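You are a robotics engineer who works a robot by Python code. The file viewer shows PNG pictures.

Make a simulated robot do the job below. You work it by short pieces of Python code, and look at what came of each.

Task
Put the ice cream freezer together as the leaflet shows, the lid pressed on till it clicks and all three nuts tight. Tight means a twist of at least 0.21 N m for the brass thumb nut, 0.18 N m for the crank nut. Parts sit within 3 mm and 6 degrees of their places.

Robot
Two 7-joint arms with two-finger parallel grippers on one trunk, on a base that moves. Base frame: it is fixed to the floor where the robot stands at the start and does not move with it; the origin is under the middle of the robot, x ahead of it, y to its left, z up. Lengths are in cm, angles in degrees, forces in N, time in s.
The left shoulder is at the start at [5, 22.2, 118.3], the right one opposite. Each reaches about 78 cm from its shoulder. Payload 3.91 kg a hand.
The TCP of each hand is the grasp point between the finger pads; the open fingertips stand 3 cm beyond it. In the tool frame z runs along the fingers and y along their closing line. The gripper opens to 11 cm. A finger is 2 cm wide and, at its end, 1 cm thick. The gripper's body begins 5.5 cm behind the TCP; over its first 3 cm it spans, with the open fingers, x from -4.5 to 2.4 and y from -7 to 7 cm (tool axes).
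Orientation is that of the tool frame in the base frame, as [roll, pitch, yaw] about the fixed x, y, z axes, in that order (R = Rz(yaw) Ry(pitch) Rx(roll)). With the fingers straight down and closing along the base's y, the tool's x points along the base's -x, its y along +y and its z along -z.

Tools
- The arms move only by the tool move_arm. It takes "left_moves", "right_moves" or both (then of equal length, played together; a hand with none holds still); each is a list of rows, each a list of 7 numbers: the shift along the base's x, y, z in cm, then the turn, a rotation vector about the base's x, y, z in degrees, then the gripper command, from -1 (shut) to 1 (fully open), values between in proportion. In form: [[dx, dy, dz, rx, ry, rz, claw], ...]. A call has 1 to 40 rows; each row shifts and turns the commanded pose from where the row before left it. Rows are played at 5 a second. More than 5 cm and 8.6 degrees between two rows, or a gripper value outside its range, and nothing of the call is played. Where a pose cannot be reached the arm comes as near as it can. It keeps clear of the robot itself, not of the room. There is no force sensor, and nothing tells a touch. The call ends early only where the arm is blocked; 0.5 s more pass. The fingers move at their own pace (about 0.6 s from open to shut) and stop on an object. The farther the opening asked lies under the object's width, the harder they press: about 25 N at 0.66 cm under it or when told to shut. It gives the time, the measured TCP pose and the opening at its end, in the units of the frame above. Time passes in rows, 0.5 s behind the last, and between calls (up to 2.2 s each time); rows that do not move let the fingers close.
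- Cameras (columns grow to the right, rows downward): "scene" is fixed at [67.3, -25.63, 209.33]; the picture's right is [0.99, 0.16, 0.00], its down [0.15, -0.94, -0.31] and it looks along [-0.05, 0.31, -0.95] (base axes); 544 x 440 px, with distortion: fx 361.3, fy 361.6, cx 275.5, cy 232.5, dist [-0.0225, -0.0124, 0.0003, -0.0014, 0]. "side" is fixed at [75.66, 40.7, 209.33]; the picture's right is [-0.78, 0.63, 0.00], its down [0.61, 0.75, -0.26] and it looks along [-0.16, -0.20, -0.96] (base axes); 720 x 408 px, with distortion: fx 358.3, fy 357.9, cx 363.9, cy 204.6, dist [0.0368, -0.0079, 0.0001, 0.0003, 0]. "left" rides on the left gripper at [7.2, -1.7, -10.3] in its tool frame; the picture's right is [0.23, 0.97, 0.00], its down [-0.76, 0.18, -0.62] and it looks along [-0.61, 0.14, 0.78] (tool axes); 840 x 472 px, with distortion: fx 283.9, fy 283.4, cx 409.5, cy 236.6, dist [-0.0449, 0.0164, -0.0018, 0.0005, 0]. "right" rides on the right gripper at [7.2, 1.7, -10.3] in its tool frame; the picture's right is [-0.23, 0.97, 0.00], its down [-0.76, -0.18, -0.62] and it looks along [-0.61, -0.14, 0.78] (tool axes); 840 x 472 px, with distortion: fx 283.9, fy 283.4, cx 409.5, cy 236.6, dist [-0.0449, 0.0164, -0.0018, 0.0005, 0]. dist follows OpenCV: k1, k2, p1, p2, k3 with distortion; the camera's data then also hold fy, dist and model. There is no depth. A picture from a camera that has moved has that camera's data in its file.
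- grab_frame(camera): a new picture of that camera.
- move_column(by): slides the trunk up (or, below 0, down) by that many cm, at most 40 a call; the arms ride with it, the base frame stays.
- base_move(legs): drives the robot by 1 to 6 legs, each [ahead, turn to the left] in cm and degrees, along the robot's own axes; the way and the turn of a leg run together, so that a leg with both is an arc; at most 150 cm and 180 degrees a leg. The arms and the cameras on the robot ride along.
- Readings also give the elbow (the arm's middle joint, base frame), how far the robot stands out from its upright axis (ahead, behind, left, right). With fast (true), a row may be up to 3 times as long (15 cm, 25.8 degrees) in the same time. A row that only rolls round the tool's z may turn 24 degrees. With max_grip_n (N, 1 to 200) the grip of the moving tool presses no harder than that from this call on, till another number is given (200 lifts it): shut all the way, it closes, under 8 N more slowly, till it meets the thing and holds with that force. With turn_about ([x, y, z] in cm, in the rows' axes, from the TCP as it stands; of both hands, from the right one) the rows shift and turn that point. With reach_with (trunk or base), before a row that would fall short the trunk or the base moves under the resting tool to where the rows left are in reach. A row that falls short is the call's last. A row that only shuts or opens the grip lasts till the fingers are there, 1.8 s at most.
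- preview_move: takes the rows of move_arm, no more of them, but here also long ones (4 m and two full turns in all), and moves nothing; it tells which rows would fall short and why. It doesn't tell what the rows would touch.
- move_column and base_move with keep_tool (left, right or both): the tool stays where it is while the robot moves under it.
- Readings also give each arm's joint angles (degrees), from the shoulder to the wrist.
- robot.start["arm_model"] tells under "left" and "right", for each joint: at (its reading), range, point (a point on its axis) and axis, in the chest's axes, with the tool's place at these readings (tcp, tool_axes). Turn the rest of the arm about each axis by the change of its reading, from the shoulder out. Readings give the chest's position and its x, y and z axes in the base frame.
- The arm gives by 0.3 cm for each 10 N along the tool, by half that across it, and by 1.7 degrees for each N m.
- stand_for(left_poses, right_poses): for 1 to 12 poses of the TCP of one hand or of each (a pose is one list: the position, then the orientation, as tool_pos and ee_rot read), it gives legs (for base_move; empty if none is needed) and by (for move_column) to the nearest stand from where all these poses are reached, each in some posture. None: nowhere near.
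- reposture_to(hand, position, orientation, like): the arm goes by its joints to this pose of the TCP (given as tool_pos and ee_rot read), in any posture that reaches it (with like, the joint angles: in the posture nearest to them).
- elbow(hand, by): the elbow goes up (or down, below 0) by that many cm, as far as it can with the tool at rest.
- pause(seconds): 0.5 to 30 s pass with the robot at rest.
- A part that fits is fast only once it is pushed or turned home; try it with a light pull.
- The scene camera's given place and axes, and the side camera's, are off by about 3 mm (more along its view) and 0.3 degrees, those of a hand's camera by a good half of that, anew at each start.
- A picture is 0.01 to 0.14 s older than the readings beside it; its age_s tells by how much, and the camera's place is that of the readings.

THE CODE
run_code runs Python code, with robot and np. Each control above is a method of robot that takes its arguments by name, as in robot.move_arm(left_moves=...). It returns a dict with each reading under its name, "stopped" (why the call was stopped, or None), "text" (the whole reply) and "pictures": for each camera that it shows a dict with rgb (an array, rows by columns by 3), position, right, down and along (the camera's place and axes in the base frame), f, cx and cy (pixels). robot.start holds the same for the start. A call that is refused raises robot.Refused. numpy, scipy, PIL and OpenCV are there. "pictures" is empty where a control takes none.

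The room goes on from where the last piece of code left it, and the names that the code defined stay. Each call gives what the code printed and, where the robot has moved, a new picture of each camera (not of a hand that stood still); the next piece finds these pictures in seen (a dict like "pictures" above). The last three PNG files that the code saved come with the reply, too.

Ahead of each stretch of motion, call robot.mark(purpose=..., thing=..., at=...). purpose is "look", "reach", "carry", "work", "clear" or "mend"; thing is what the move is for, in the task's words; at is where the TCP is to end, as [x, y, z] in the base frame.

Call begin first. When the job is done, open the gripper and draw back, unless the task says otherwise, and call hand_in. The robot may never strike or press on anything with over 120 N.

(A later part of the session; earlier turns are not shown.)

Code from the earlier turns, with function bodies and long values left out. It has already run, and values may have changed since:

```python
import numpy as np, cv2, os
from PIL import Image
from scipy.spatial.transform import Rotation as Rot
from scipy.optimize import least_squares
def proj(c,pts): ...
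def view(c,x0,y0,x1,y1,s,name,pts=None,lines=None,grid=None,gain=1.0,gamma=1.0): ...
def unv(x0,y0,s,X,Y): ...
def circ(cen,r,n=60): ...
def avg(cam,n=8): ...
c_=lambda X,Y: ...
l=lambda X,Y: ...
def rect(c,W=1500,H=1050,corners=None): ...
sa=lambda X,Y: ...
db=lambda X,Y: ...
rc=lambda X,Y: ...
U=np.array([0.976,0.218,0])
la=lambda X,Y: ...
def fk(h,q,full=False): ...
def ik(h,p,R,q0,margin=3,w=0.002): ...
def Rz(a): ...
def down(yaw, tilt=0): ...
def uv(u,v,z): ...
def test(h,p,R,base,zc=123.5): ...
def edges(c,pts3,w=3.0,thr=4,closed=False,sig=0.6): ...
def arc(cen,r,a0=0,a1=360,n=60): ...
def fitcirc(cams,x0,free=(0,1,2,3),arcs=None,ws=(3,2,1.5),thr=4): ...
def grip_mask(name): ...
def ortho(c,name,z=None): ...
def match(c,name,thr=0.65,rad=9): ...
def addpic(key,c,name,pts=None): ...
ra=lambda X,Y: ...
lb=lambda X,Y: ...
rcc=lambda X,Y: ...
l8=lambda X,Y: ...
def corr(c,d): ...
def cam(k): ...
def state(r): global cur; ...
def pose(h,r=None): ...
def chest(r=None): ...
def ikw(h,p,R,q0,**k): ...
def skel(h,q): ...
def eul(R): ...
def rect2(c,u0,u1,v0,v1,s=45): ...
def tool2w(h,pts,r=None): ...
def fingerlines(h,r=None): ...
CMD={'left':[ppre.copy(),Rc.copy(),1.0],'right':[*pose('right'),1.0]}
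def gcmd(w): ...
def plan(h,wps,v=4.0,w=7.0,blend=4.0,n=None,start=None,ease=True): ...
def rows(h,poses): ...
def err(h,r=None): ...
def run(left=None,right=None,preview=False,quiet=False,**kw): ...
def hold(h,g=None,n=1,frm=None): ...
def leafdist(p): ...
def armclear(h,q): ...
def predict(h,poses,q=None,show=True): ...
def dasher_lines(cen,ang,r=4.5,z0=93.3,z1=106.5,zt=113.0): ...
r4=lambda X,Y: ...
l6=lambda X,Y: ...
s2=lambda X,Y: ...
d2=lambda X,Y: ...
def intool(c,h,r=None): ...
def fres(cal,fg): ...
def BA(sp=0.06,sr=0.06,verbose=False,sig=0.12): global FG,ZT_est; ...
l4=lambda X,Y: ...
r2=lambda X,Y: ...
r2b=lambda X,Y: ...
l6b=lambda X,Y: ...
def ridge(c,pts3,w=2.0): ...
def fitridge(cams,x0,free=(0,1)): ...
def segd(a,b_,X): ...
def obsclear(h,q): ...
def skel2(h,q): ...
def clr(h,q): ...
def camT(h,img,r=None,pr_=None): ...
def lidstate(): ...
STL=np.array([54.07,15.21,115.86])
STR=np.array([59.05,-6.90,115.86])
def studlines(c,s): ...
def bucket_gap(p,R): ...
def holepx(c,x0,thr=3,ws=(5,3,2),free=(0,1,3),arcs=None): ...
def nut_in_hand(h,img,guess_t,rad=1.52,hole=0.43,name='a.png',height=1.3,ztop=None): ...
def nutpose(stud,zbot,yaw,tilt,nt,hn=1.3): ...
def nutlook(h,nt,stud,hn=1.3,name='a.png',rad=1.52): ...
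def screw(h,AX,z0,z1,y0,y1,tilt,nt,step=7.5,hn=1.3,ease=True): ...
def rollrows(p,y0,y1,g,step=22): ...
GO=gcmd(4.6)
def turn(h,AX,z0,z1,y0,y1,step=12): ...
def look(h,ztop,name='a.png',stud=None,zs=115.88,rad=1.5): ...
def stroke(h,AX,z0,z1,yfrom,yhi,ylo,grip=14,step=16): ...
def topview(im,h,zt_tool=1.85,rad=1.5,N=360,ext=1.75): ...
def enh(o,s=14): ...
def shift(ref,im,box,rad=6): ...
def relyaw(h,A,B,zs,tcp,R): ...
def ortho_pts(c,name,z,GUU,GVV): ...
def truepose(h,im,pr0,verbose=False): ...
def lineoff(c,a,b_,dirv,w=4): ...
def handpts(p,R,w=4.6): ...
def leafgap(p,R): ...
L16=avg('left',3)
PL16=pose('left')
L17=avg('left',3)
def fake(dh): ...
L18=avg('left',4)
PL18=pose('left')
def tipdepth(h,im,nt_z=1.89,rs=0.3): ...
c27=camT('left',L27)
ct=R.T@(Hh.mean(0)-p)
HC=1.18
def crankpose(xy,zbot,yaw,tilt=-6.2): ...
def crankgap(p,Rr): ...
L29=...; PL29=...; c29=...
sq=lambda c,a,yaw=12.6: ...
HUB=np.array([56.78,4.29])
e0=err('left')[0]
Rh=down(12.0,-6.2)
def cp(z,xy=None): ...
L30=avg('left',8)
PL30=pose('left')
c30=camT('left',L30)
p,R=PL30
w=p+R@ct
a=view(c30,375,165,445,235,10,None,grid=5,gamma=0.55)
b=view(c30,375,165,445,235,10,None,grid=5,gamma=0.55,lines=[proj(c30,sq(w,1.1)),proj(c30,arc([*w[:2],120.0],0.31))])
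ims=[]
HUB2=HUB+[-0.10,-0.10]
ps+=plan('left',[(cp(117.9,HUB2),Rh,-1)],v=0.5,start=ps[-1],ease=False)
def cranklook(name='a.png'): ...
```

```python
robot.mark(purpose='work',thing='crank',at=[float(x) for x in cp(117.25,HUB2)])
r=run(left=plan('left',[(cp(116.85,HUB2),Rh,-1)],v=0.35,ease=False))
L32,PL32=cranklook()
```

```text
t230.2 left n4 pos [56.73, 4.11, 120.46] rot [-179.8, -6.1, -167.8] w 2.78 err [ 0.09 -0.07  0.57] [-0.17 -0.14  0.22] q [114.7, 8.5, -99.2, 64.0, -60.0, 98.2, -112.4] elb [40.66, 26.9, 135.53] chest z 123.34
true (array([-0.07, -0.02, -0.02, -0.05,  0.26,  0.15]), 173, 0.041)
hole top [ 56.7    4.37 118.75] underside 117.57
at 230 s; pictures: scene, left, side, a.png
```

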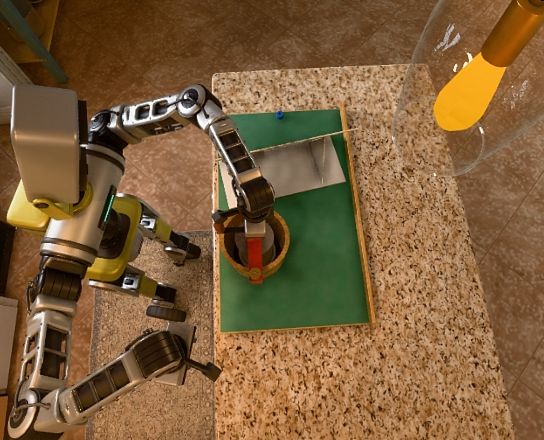

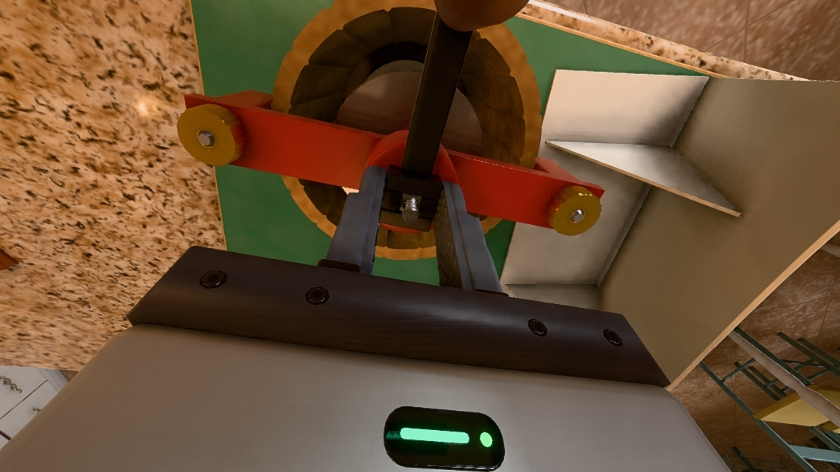

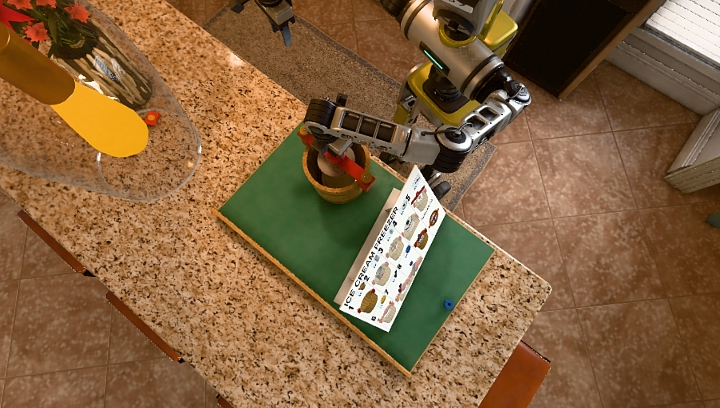

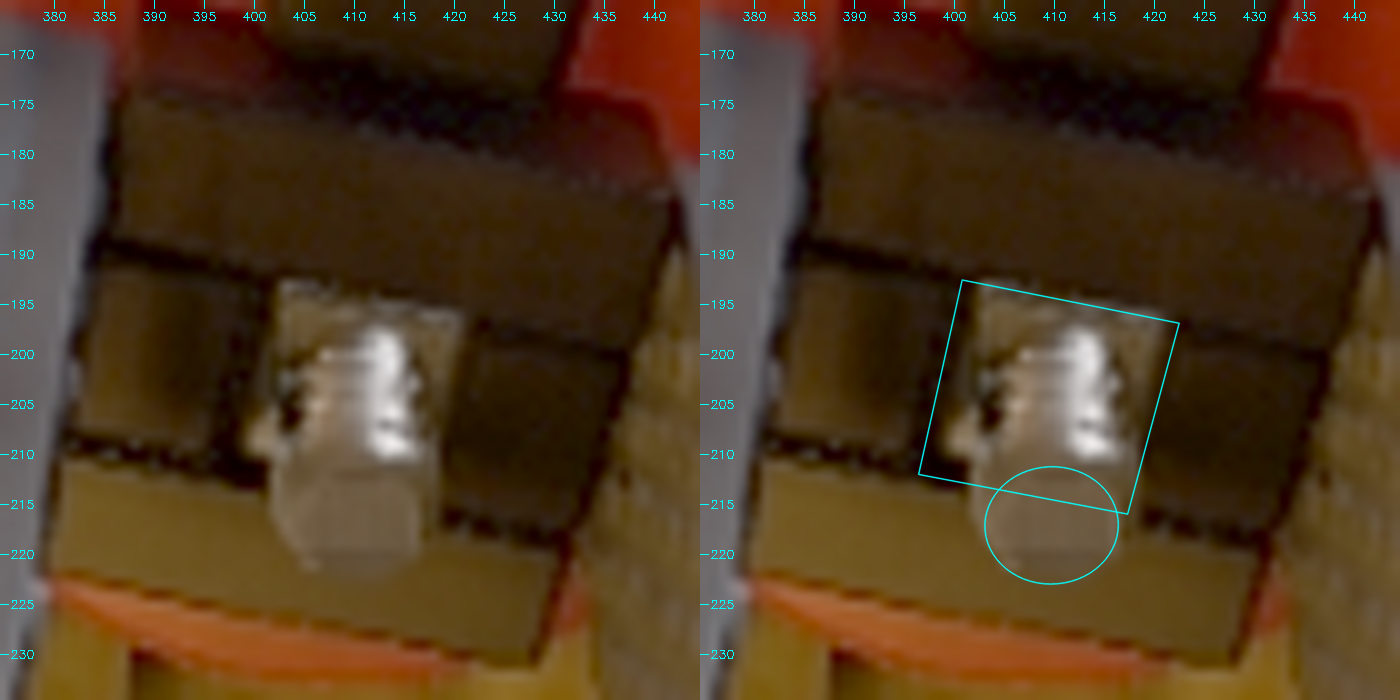

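```python
def tcam(h,im,pr):
    tp=truepose(h,im,pr)
    if tp is None: return camT(h,im,pr_=pr)
    print(tp);return camT(h,im,pr_=(pr[0]+tp[0][3:],Rot.from_rotvec(np.radians(tp[0][:3])).as_matrix()@pr[1]))
t18=tcam('left',L18,PL18);t29=tcam('left',L29,PL29);t32=camT('left',L32,pr_=PL32)
HX=np.array([56.70,4.37])
def hubl(c,zh=117.35,zq=118.55,zs=120.08,a=1.0): return [proj(c,arc([*HX,zh],2.7)),proj(c,sq(np.r_[HX,zh],a,12.3)),proj(c,sq(np.r_[HX,zq],a,12.3)),proj(c,arc([*HX,zs],0.3))]
u=proj(t18,[*HX,118])[0]
a=view(t18,u[0]-35,u[1]-38,u[0]+35,u[1]+22,10,None,grid=5,gamma=0.7)[:600,:700];b=view(t18,u[0]-35,u[1]-38,u[0]+35,u[1]+22,10,None,grid=5,gamma=0.7,lines=hubl(t18))[:600,:700]
c=view(t29,345,110,415,180,10,None,grid=5,gamma=0.7);d=view(t29,345,110,415,180,10,None,grid=5,gamma=0.7,lines=hubl(t29))
Image.fromarray(np.vstack([np.hstack([a,b]),np.hstack([c,d])])).save('a.png')
view(t32,355,125,465,245,10,'b.png',grid=5,gamma=0.6,lines=hubl(t32))
Rr=avg('right',6);Image.fromarray(Rr['rgb']).save('c.png')
```

```text
(array([ 0.04,  0.1 , -0.18,  0.09,  0.15,  0.19]), 294, 0.038)
(array([-0.1 ,  0.04, -0.08, -0.08,  0.08,  0.08]), 299, 0.039)
at 230 s; pictures: a.png, b.png, c.png
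```

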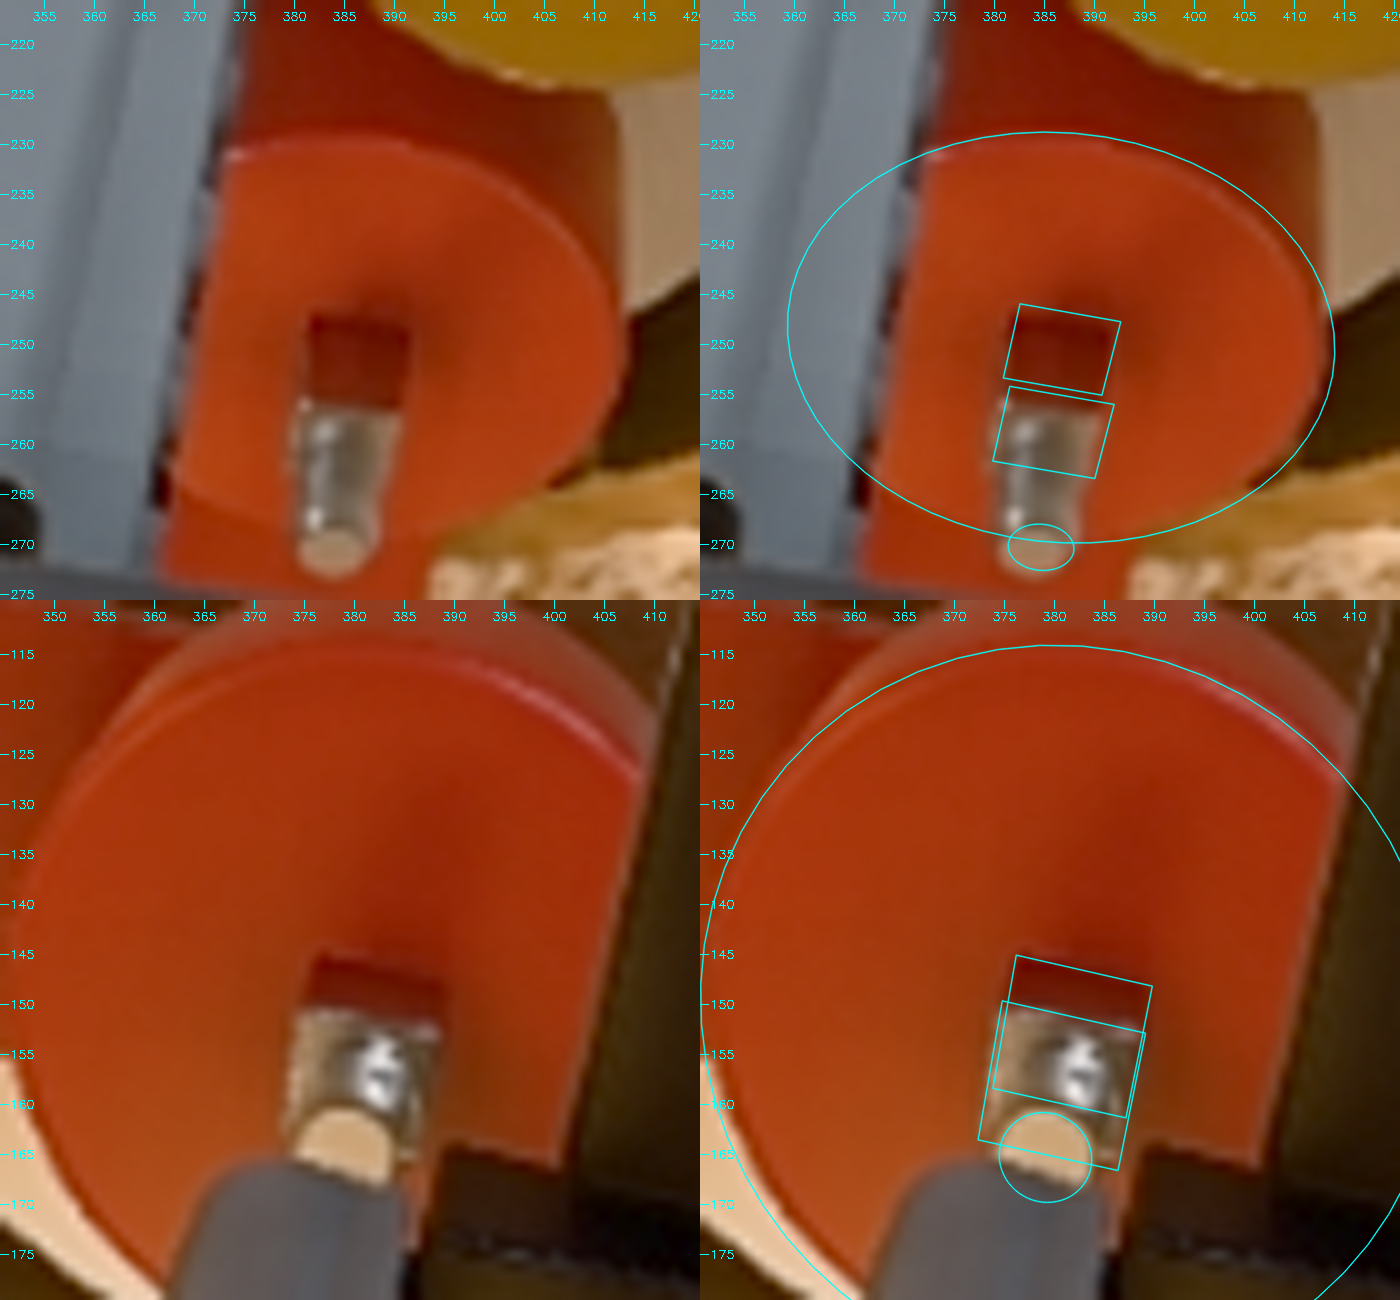

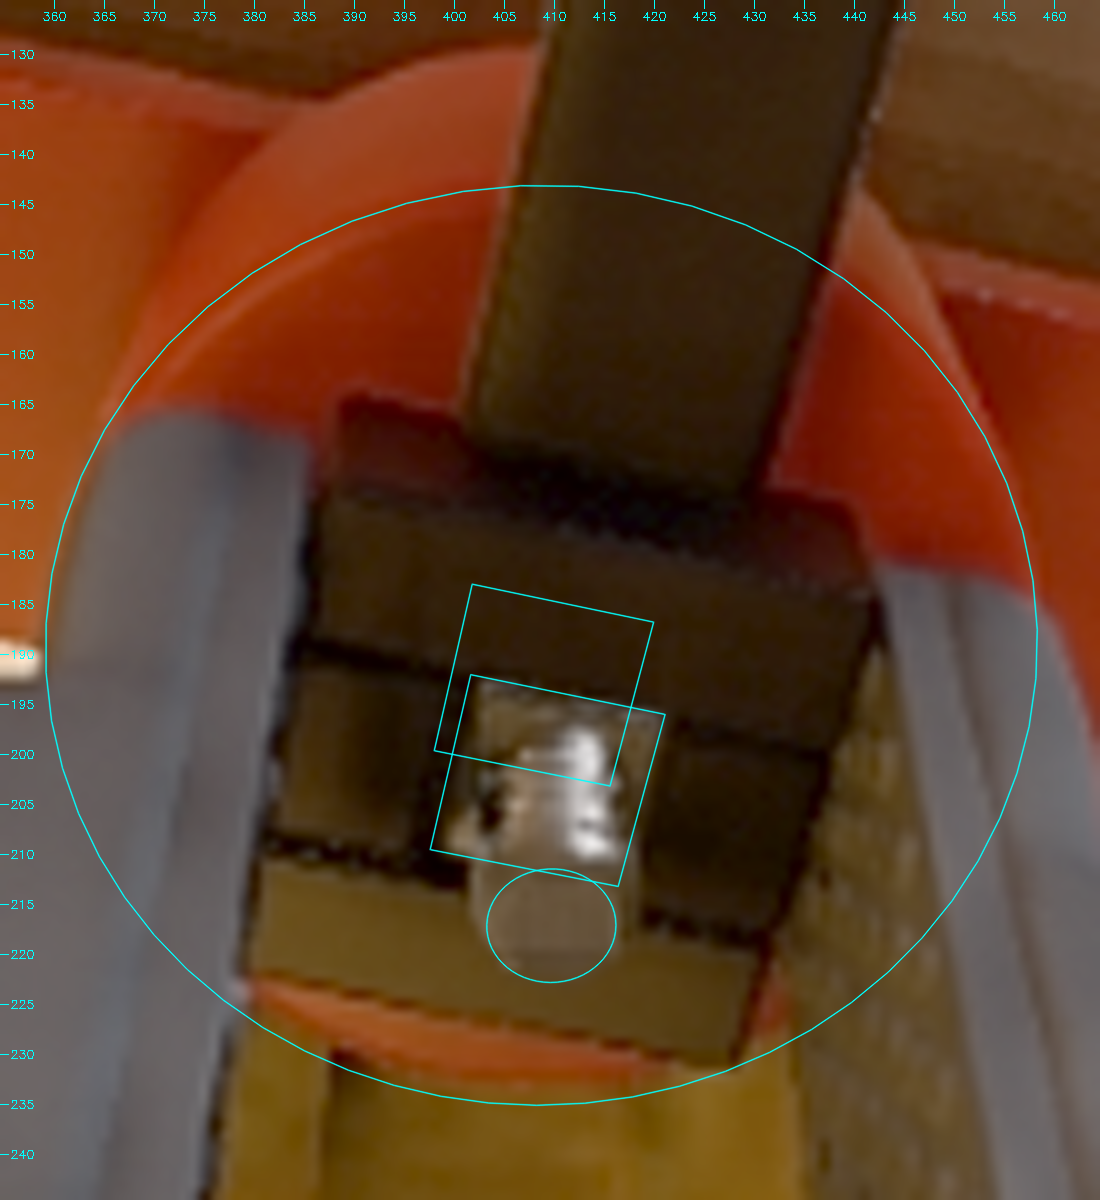

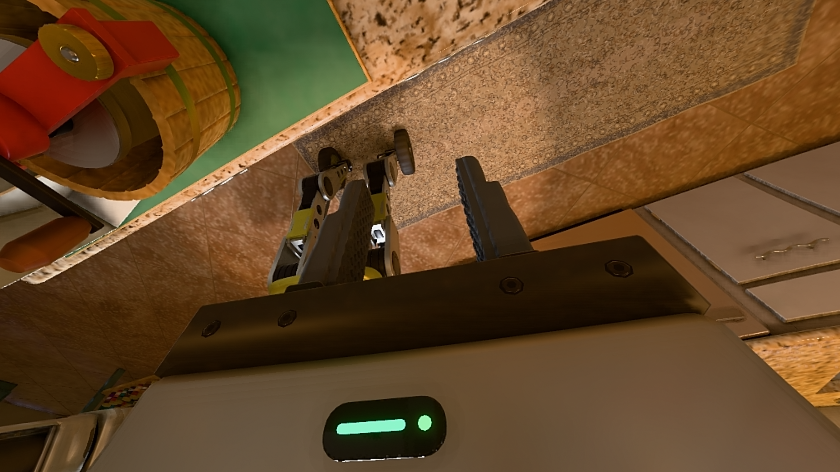

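```python
robot.mark(purpose='clear',thing='crank',at=[float(x) for x in cp(117.55,HUB2)])
pz=cp(117.55,HUB2)
r=run(left=[(pz,Rh,-1),(pz,Rh,GO)])
L33,PL33=cranklook()
t33=camT('left',L33,pr_=PL33)
view(t33,355,125,465,245,10,'b.png',grid=5,gamma=0.6);
```

```text
t230.9 left n2 pos [56.68, 4.23, 120.62] rot [-179.8, -6.1, -167.8] w 4.55 err [0.04 0.05 0.03] [-0.17 -0.14  0.22] q [114.8, 8.6, -99.0, 64.1, -60.0, 98.4, -112.3] elb [40.66, 26.9, 135.53] chest z 123.31
true (array([-0.08, -0.01, -0.04, -0.03,  0.13,  0.08]), 176, 0.04)
hole top [ 56.67   4.36 118.84] underside 117.66
at 231 s; pictures: scene, left, side, a.png, b.png
```

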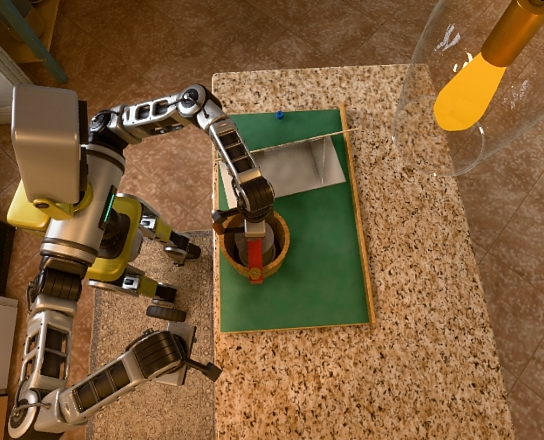

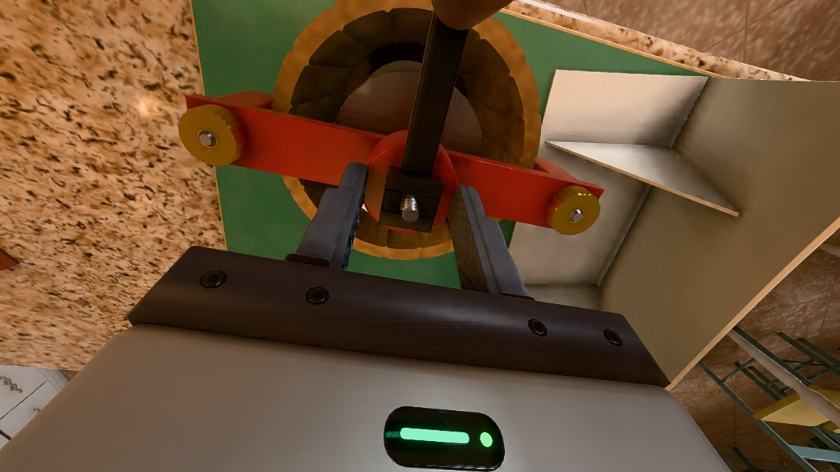

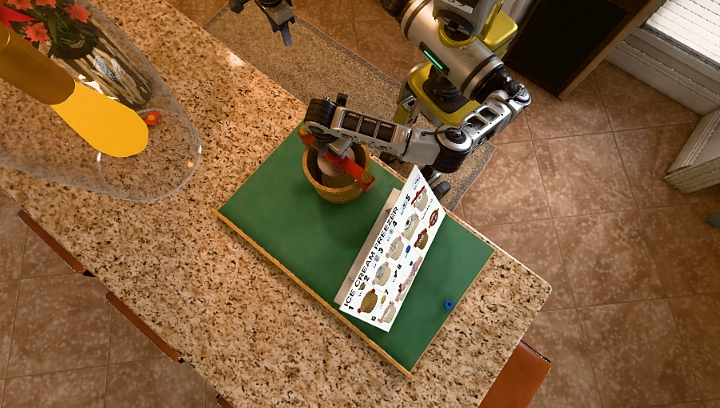

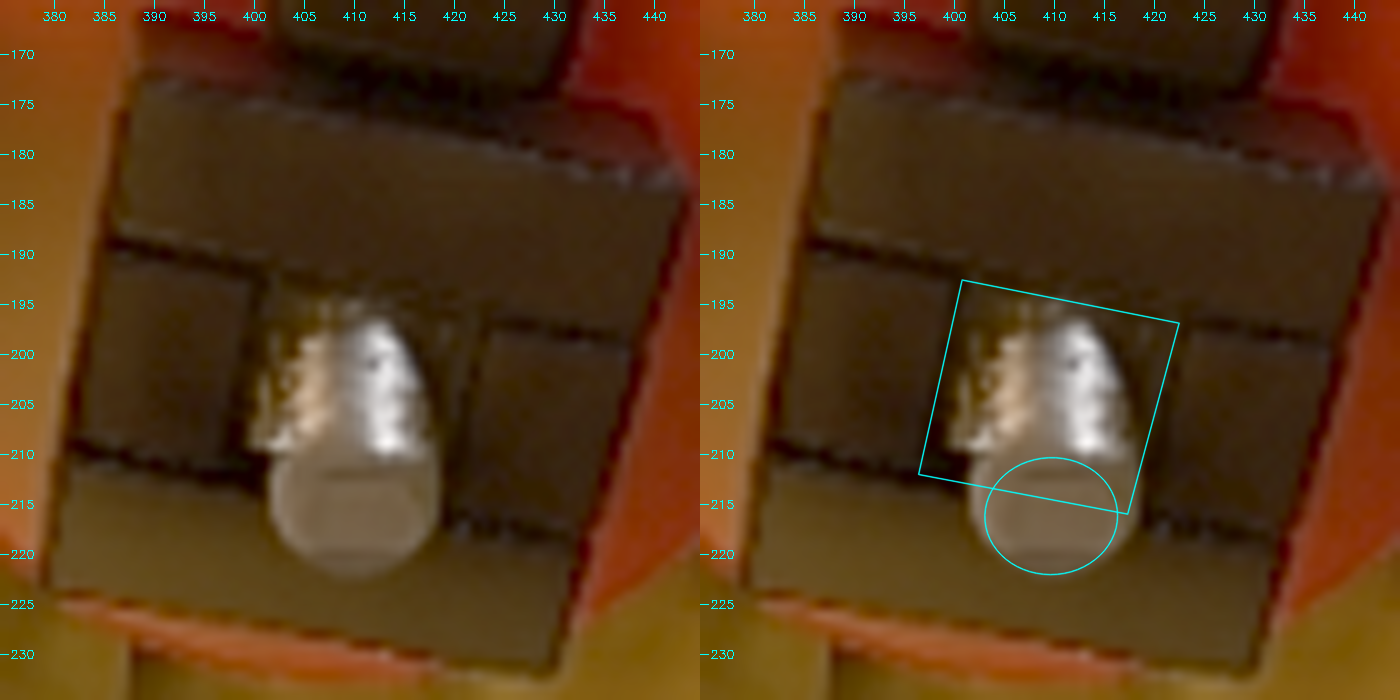

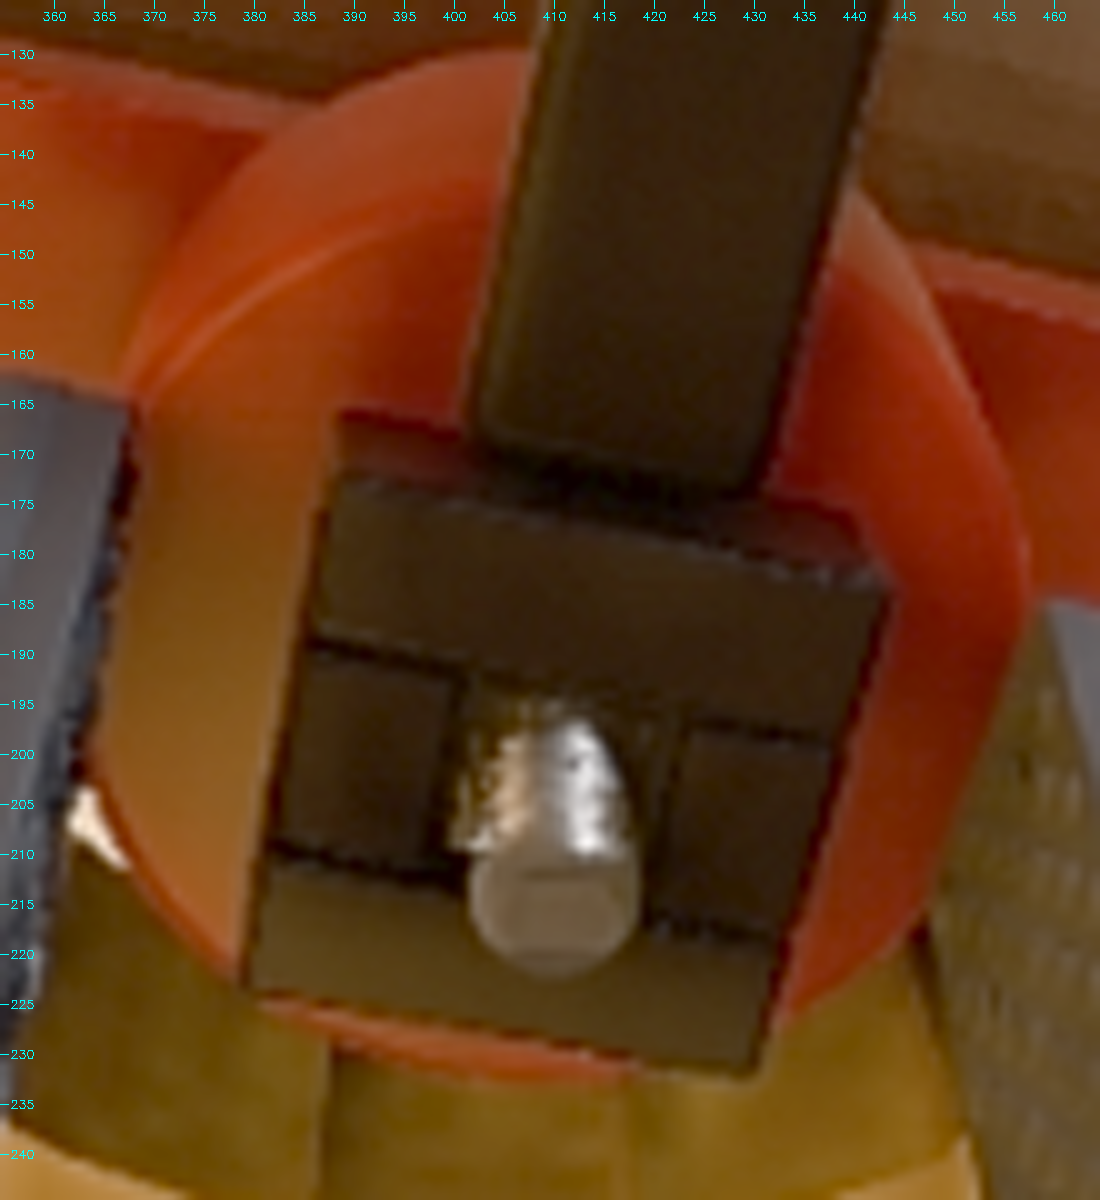

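```python
Rr2=avg('right',6);cr=camT('right',Rr2)
def crankmodel(tilt,zb=117.5,yaw=12.4,piv=0.0,du=0):
    # points in crank axes: x toward the knob
    Rm=Rz(yaw+180)@Rot.from_euler('y',tilt,degrees=True).as_matrix();o=np.r_[HX,zb]+du*U
    T=lambda P:o+np.array(P,float)@Rm.T
    return T
def cl(c,T):
    L=[T([[1.4,0.75,0.8],[10,0.75,0.8],[10,-0.75,0.8],[1.4,-0.75,0.8]]),T([[1.4,0.75,0],[10,0.75,0],[10,-0.75,0],[1.4,-0.75,0]]),T([[9,0,0.8],[9,0,6.3]]),T([[1.4,1.4,1.2],[1.4,-1.4,1.2],[-1.4,-1.4,1.2],[-1.4,1.4,1.2],[1.4,1.4,1.2]])]
    return [proj(c,l) for l in L]
a=view(Rr,0,140,130,290,6,None,grid=10,gamma=0.55,lines=cl(cr,crankmodel(0)));b=view(Rr2,0,140,130,290,6,None,grid=10,gamma=0.55,lines=cl(cr,crankmodel(0)))
Image.fromarray(np.hstack([a,b])).save('a.png')
a=view(L32,370,0,540,240,4,None,grid=10,gamma=0.55,lines=cl(t32,crankmodel(0,117.55)));b=view(L33,370,0,540,240,4,None,grid=10,gamma=0.55,lines=cl(t33,crankmodel(0,117.55)))
Image.fromarray(np.hstack([a,b])).save('b.png')
```

```text
at 231 s; pictures: a.png, b.png
```

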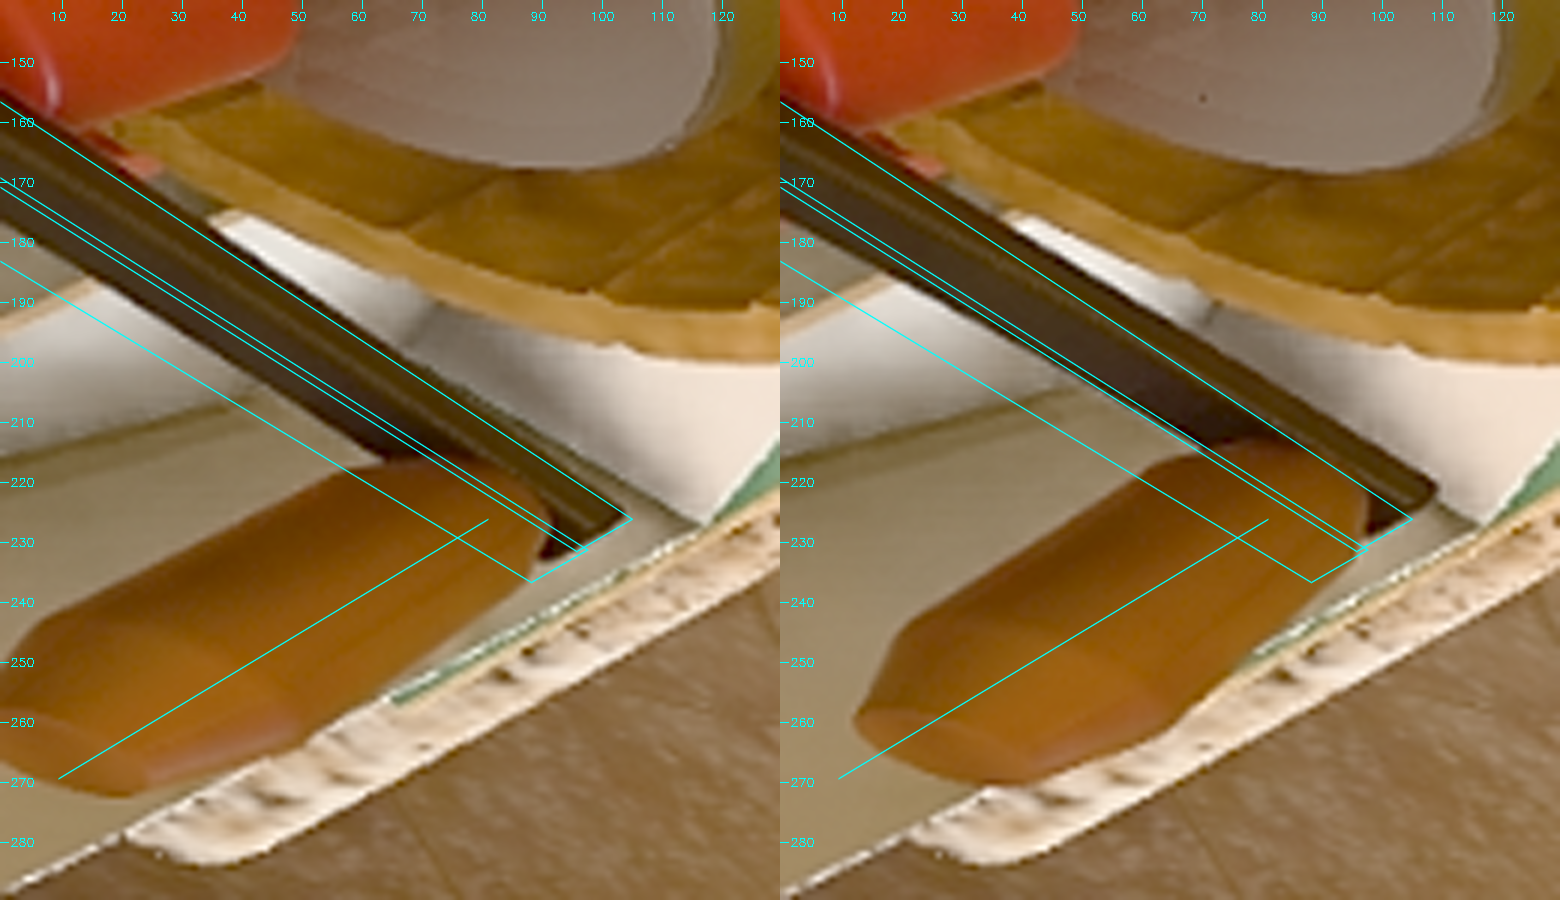

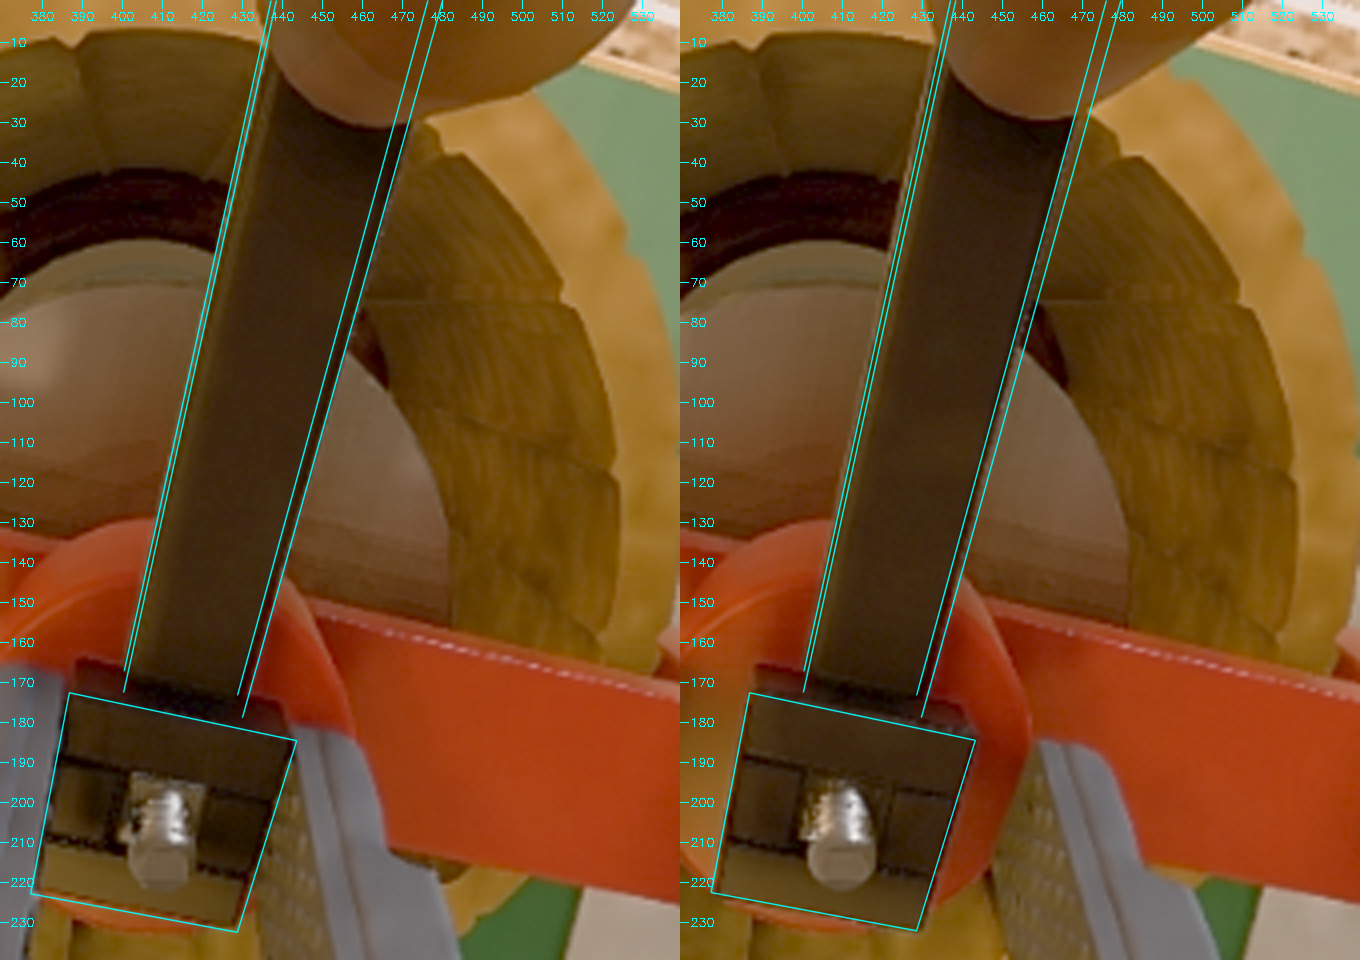

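```python
Pr=np.array([[10,0.75,0],[10,-0.75,0],[9,0,6.3]]);Pl=np.array([[1.4,1.4,1.2],[1.4,-1.4,1.2],[-1.4,-1.4,1.2],[-1.4,1.4,1.2],[1.4,1.4,0],[1.4,-1.4,0]])
T0=crankmodel(0,117.55);print(proj(cr,T0(Pr)),proj(t32,T0(Pl)))
# shifts read from the pictures (held -> released)
obsR=np.array([[5.6,-4.0],[19,-1.5]])
held=np.array([[386.8,173.0],[442.0,184.2],[428,231.5],[378.6,222.3],[388.7,164.0]]);rel=np.array([[387.8,171.7],[443.5,182.7],[430,232.6],[379,223.6],[388.7,165.5]])
def f(x):
    T=crankmodel(x[0],117.55+x[1],12.4+x[3],du=x[2])
    dr=(proj(cr,T(Pr))-proj(cr,T0(Pr)))[[0,2]]
    dl=(proj(t33,T(Pl))-proj(t32,T0(Pl)))[:5]
    return np.r_[(dr-obsR).ravel()*0.6,(dl-(rel-held)).ravel()]
r_=least_squares(f,[4,0,0,0]);print('tilt,dz,du,dyaw',r_.x,r_.fun.round(1))
```

```text
[[104.44 226.37]
 [ 95.18 231.75]
 [  8.44 269.79]] [[386.85 172.7 ]
 [443.68 184.67]
 [428.85 232.58]
 [377.17 222.96]
 [388.05 164.56]
 [440.93 175.9 ]]
tilt,dz,du,dyaw [ 5.32  0.31 -0.03  0.28] [ 0.  -0.   0.1  0.6 -0.8 -0.1 -0.7 -0.1 -0.7  0.4 -0.4  0.2 -0.2 -0.7]
at 231 s; pictures: none, as the robot has not moved
```

```python
c16=camT('left',L16,pr_=PL16)
p17=(np.array([49.78,52.38,96.56]),Rot.from_euler('xyz',[179.9,0.2,-15.0],degrees=True).as_matrix());c17=camT('left',L17,pr_=p17)
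xb,e,n=fitcirc([c16,c17,c27],[55.63,57.74,95.1,0.45],ws=(4,3,1.5));print('hole',xb,e,n)
xo,e,n=fitcirc([c16,c17,c27],[*xb[:3],1.35],ws=(3,2,1.5));print('outer',xo,e,n)
ims=[]
for c in (c16,c17,c27):
    u=proj(c,xo[:3]-[0,0,0.7])[0];ims.append(cv2.resize(view(c,u[0]-50,u[1]-50,u[0]+50,u[1]+50,5,None,grid=10,gamma=0.55,lines=[proj(c,arc(xb[:3],xb[3])),proj(c,arc(xo[:3],xo[3])),proj(c,arc([*xo[:2],93.37],xo[3]))]),(500,500)))
Image.fromarray(np.hstack(ims)).save('a.png')
```

```text
hole [55.68 57.79 94.97  0.43] 0.10094776040799086 138
outer [55.67 57.81 94.96  1.35] 0.2505400106075251 133
at 231 s; pictures: a.png
```

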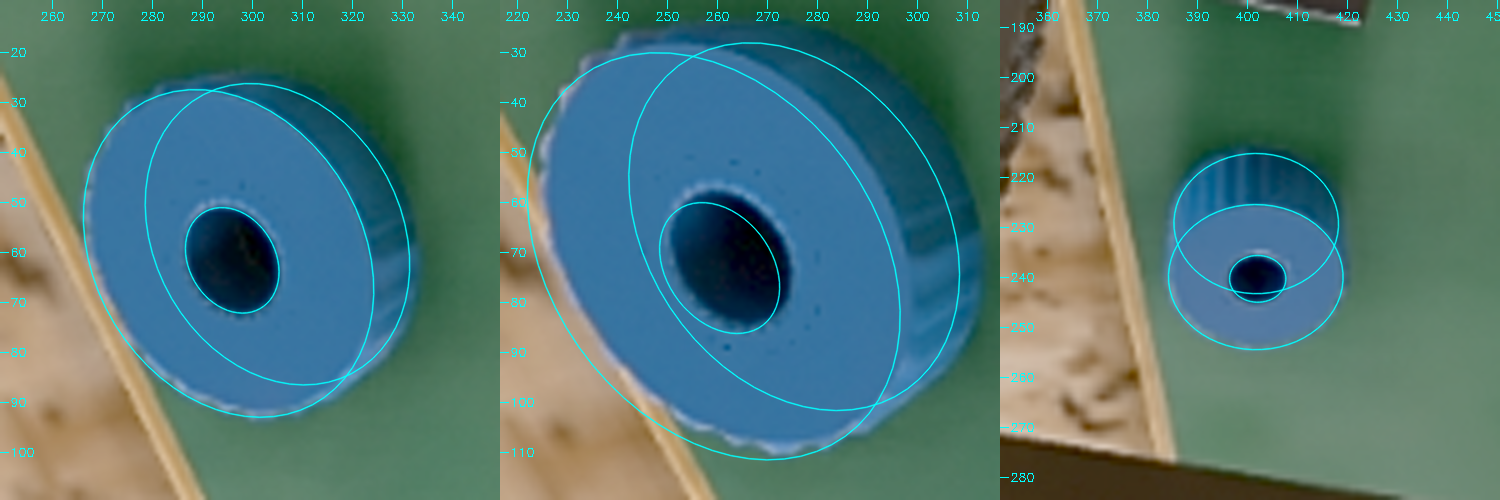

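```python
NB=np.array([55.68,57.76]);p0=CMD['left'][0]
ps=plan('left',[(p0+[0,0,4.5],down(18,-4),GO),([56.3,12,127.3],down(40,0),GO),([55.8,36,127.3],down(95,0),GO),([55.7,53,114],down(145,0),GO),([*NB,100.6],down(175,0),GO)],v=4.0,w=7.5)
print(len(ps),[leafgap(p,R) for p,R,g in ps]);print([p.round(1) for p,R,g in ps[:4]])
t=robot.preview_move(left_moves=rows('left',ps+plan('left',[([*NB,96.6],None,None)],start=ps[-1])))['text'];print(t)
if 'every row is in reach' in t and min(leafgap(p,R) for p,R,g in ps)>4:
    robot.mark(purpose='reach',thing='crank nut',at=[float(NB[0]),float(NB[1]),96.6])
    r=run(left=ps)
    L34=avg('left',6);PL34=pose('left');c34=camT('left',L34)
    xb,e,n=fitcirc([c34],[*NB,95.03,0.43],free=(0,1),ws=(6,4,2,1.5));print('hole',xb,e,n)
    view(c34,340,110,490,260,6,'a.png',grid=10,gamma=0.6,lines=[proj(c34,arc(xb[:3],0.43)),proj(c34,arc(xb[:3],1.38)),proj(c34,arc([*xb[:2],93.37],1.4))])
```

```text
24 [16.8, 17.5, 15.8, 13.7, 11.6, 9.2, 7.0, 5.3, 4.6, 4.7, 5.1, 6.9, 8.9, 10.3, 11.6, 12.2, 12.8, 13.4, 14.0, 13.7, 12.8, 11.8, 10.9, 10.6]
[array([ 56.6,   4.3, 122.4]), array([ 56.6,   5.3, 124.9]), array([ 56.5,   7.5, 126. ]), array([ 56.4,  10.1, 126.7])]
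every row is in reach
t236.1 left n24 pos [55.59, 57.73, 100.59] rot [179.9, 0.2, -4.5] w 4.55 err [-0.09 -0.03 -0.01] [-0.08  0.21  0.5 ] q [104.0, 62.2, -124.8, 54.3, -71.1, 76.3, -16.8] elb [29.02, 49.84, 125.74] chest z 123.4
hole [55.61 57.57 95.03  0.43] 0.08719731017534307 60
at 236 s; pictures: scene, left, side, a.png
```

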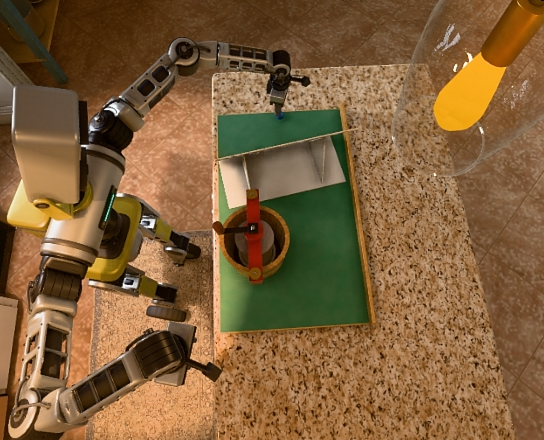

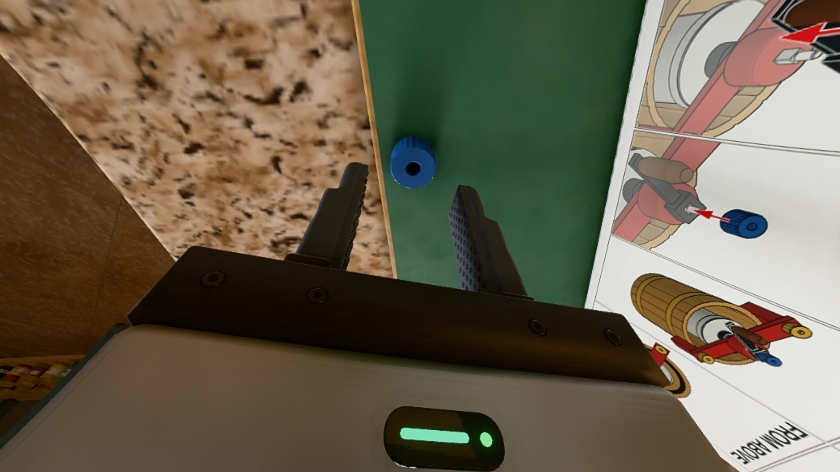

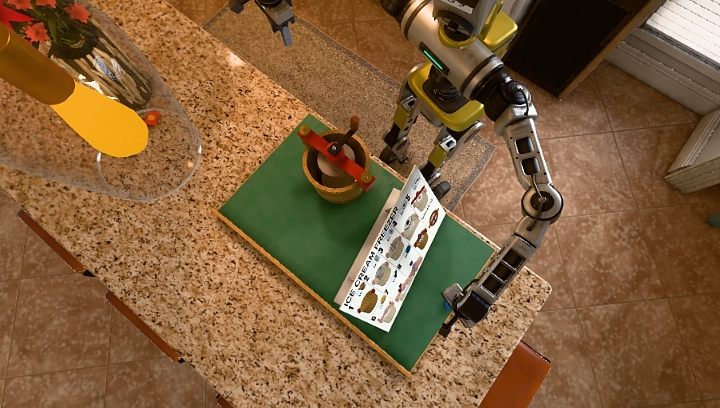

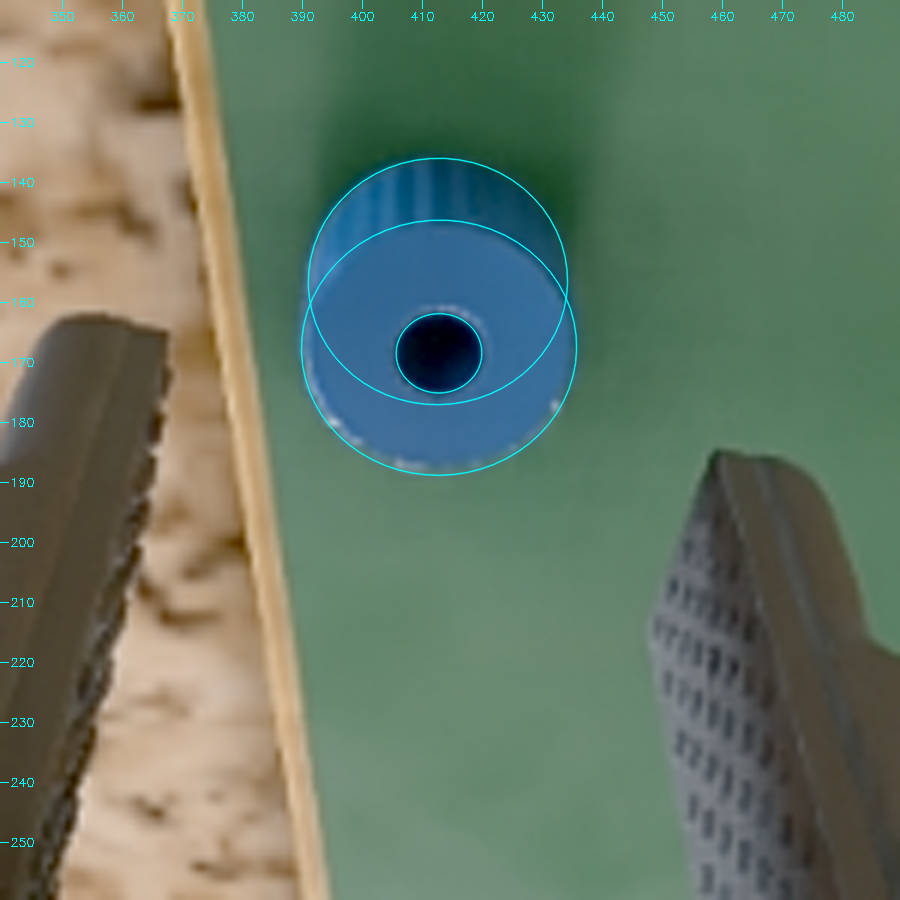

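```python
pg=np.array([55.70,57.61,96.72])
ps=plan('left',[(pg,None,gcmd(4.2))],v=1.6)
ps+=[ps[-1]]+hold('left',-1,1,frm=ps[-1])
r=run(left=ps,max_grip_n=200)
L35=avg('left',6);PL35=pose('left')
nb=nut_in_hand('left',L35,np.array([0,0,1.65]),rad=1.35,height=1.66,ztop=95.03)
```

```text
t238.2 left n6 pos [55.78, 57.67, 96.67] rot [-179.9, 0.3, -4.6] w 2.59 err [ 0.08  0.06 -0.05] [0.12 0.29 0.4 ] q [97.7, 60.7, -124.1, 52.3, -69.7, 71.3, -17.5] elb [29.43, 49.91, 124.24] chest z 123.4
hole [55.68 57.68 95.03  0.44] 0.12 60 in tool [-0.09 -0.    1.64]
at 238 s; pictures: scene, left, side, a.png
```

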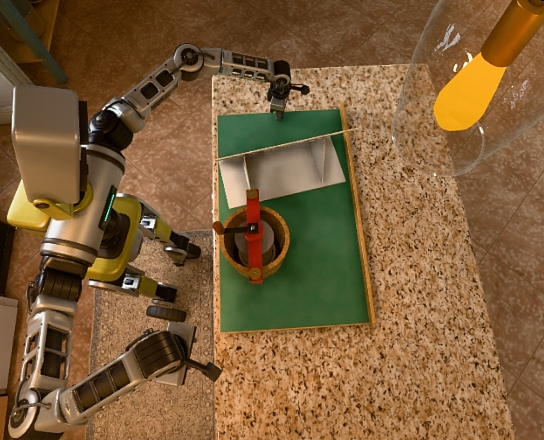

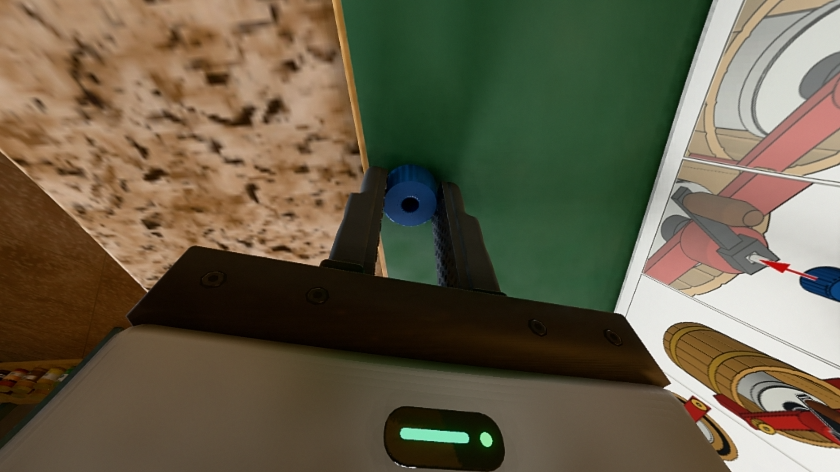

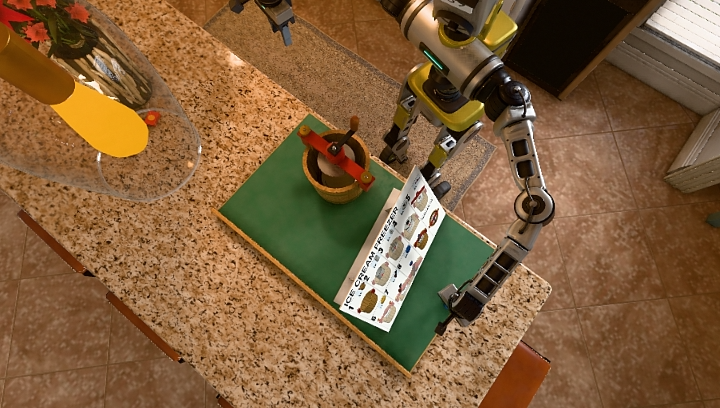

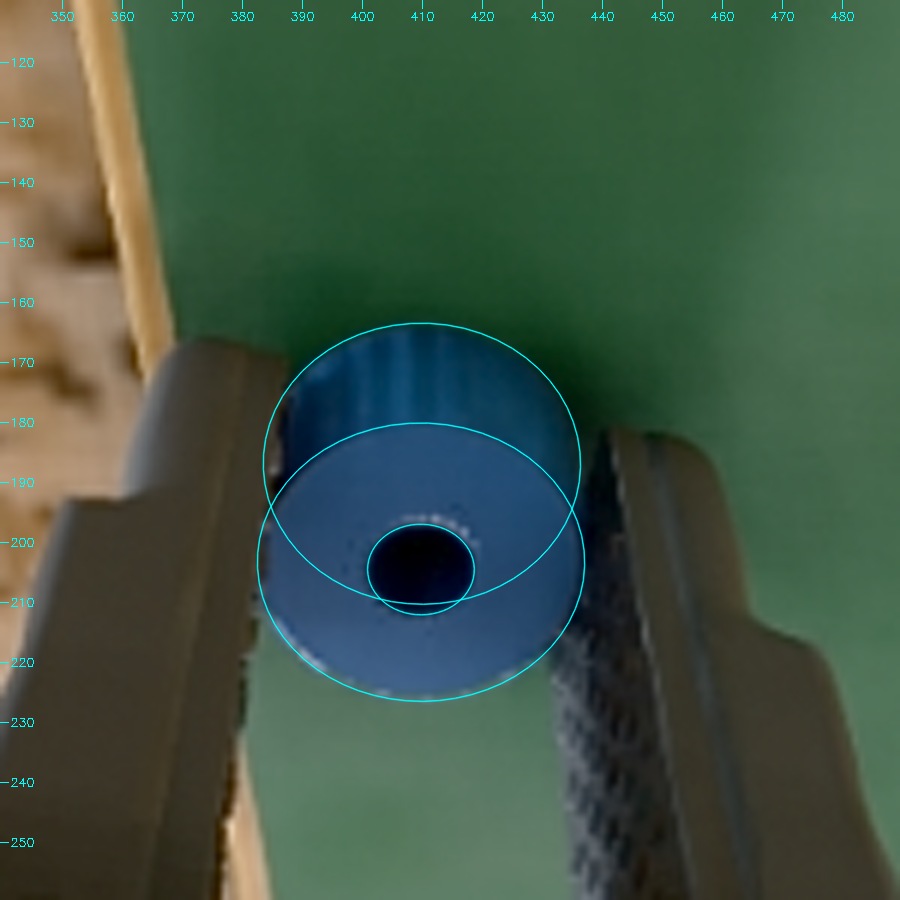

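```python
HN=1.66;p0=CMD['left'][0]
HS=np.array([56.68,4.22])
phv,Rv=nutpose(HS,120.05+4.5,289,0,nb,HN);print(phv)
ps=plan('left',[(p0+[0,0,6],down(182,0),-1),([55.7,53,118],down(205,0),-1),([55.8,39,127.6],down(235,0),-1),(phv,Rv,-1)],v=3.8,w=7.5)
print(len(ps),[leafgap(p,R) for p,R,g in ps])
t=robot.preview_move(left_moves=rows('left',ps+plan('left',[(phv-[0,0,6],None,None)],start=ps[-1])))['text'];print(t)
if 'every row is in reach' in t and min(leafgap(p,R) for p,R,g in ps)>4:
    robot.mark(purpose='carry',thing='crank nut',at=[float(HS[0]),float(HS[1]),122.6])
    r=run(left=ps)
    L36=avg('left',8);PL36=pose('left');c36=camT('left',L36);p,R=PL36
    xb,e,n=fitcirc([c36],[*(p+R@nb),0.43],free=(0,1),ws=(4,2,1.5));print('hole',xb,R.T@(xb[:3]-p),e,n)
    print(truepose('left',L36,PL36))
    view(c36,360,110,470,240,8,'a.png',grid=5,gamma=0.6,lines=[proj(c36,arc(xb[:3],0.43)),proj(c36,arc([*xb[:2],120.05],0.3)),proj(c36,sq(np.r_[xb[:2],118.95],2.78,12.4))])
```

```text
[ 56.65   4.3  127.85]
21 [9.8, 10.8, 12.0, 12.8, 13.7, 14.4, 14.2, 13.0, 11.7, 10.5, 8.9, 6.9, 5.3, 5.1, 5.1, 6.9, 9.8, 13.2, 16.7, 20.3, 22.1]
every row is in reach
t242.9 left n21 pos [56.85, 4.52, 127.9] rot [-179.8, 0.2, 109.1] w 2.59 err [0.2  0.22 0.05] [-0.25  0.12  0.1 ] q [130.6, 4.1, -113.8, 58.6, -45.6, 96.3, 157.3] elb [36.66, 24.79, 142.12] chest z 123.47
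hole [ 56.86   4.45 126.26   0.43] [-0.06 -0.    1.64] 0.04538837332636761 60
(array([-0.06,  0.05, -0.01, -0.1 ,  0.  , -0.01]), 311, 0.052)
at 243 s; pictures: scene, left, side, a.png
```

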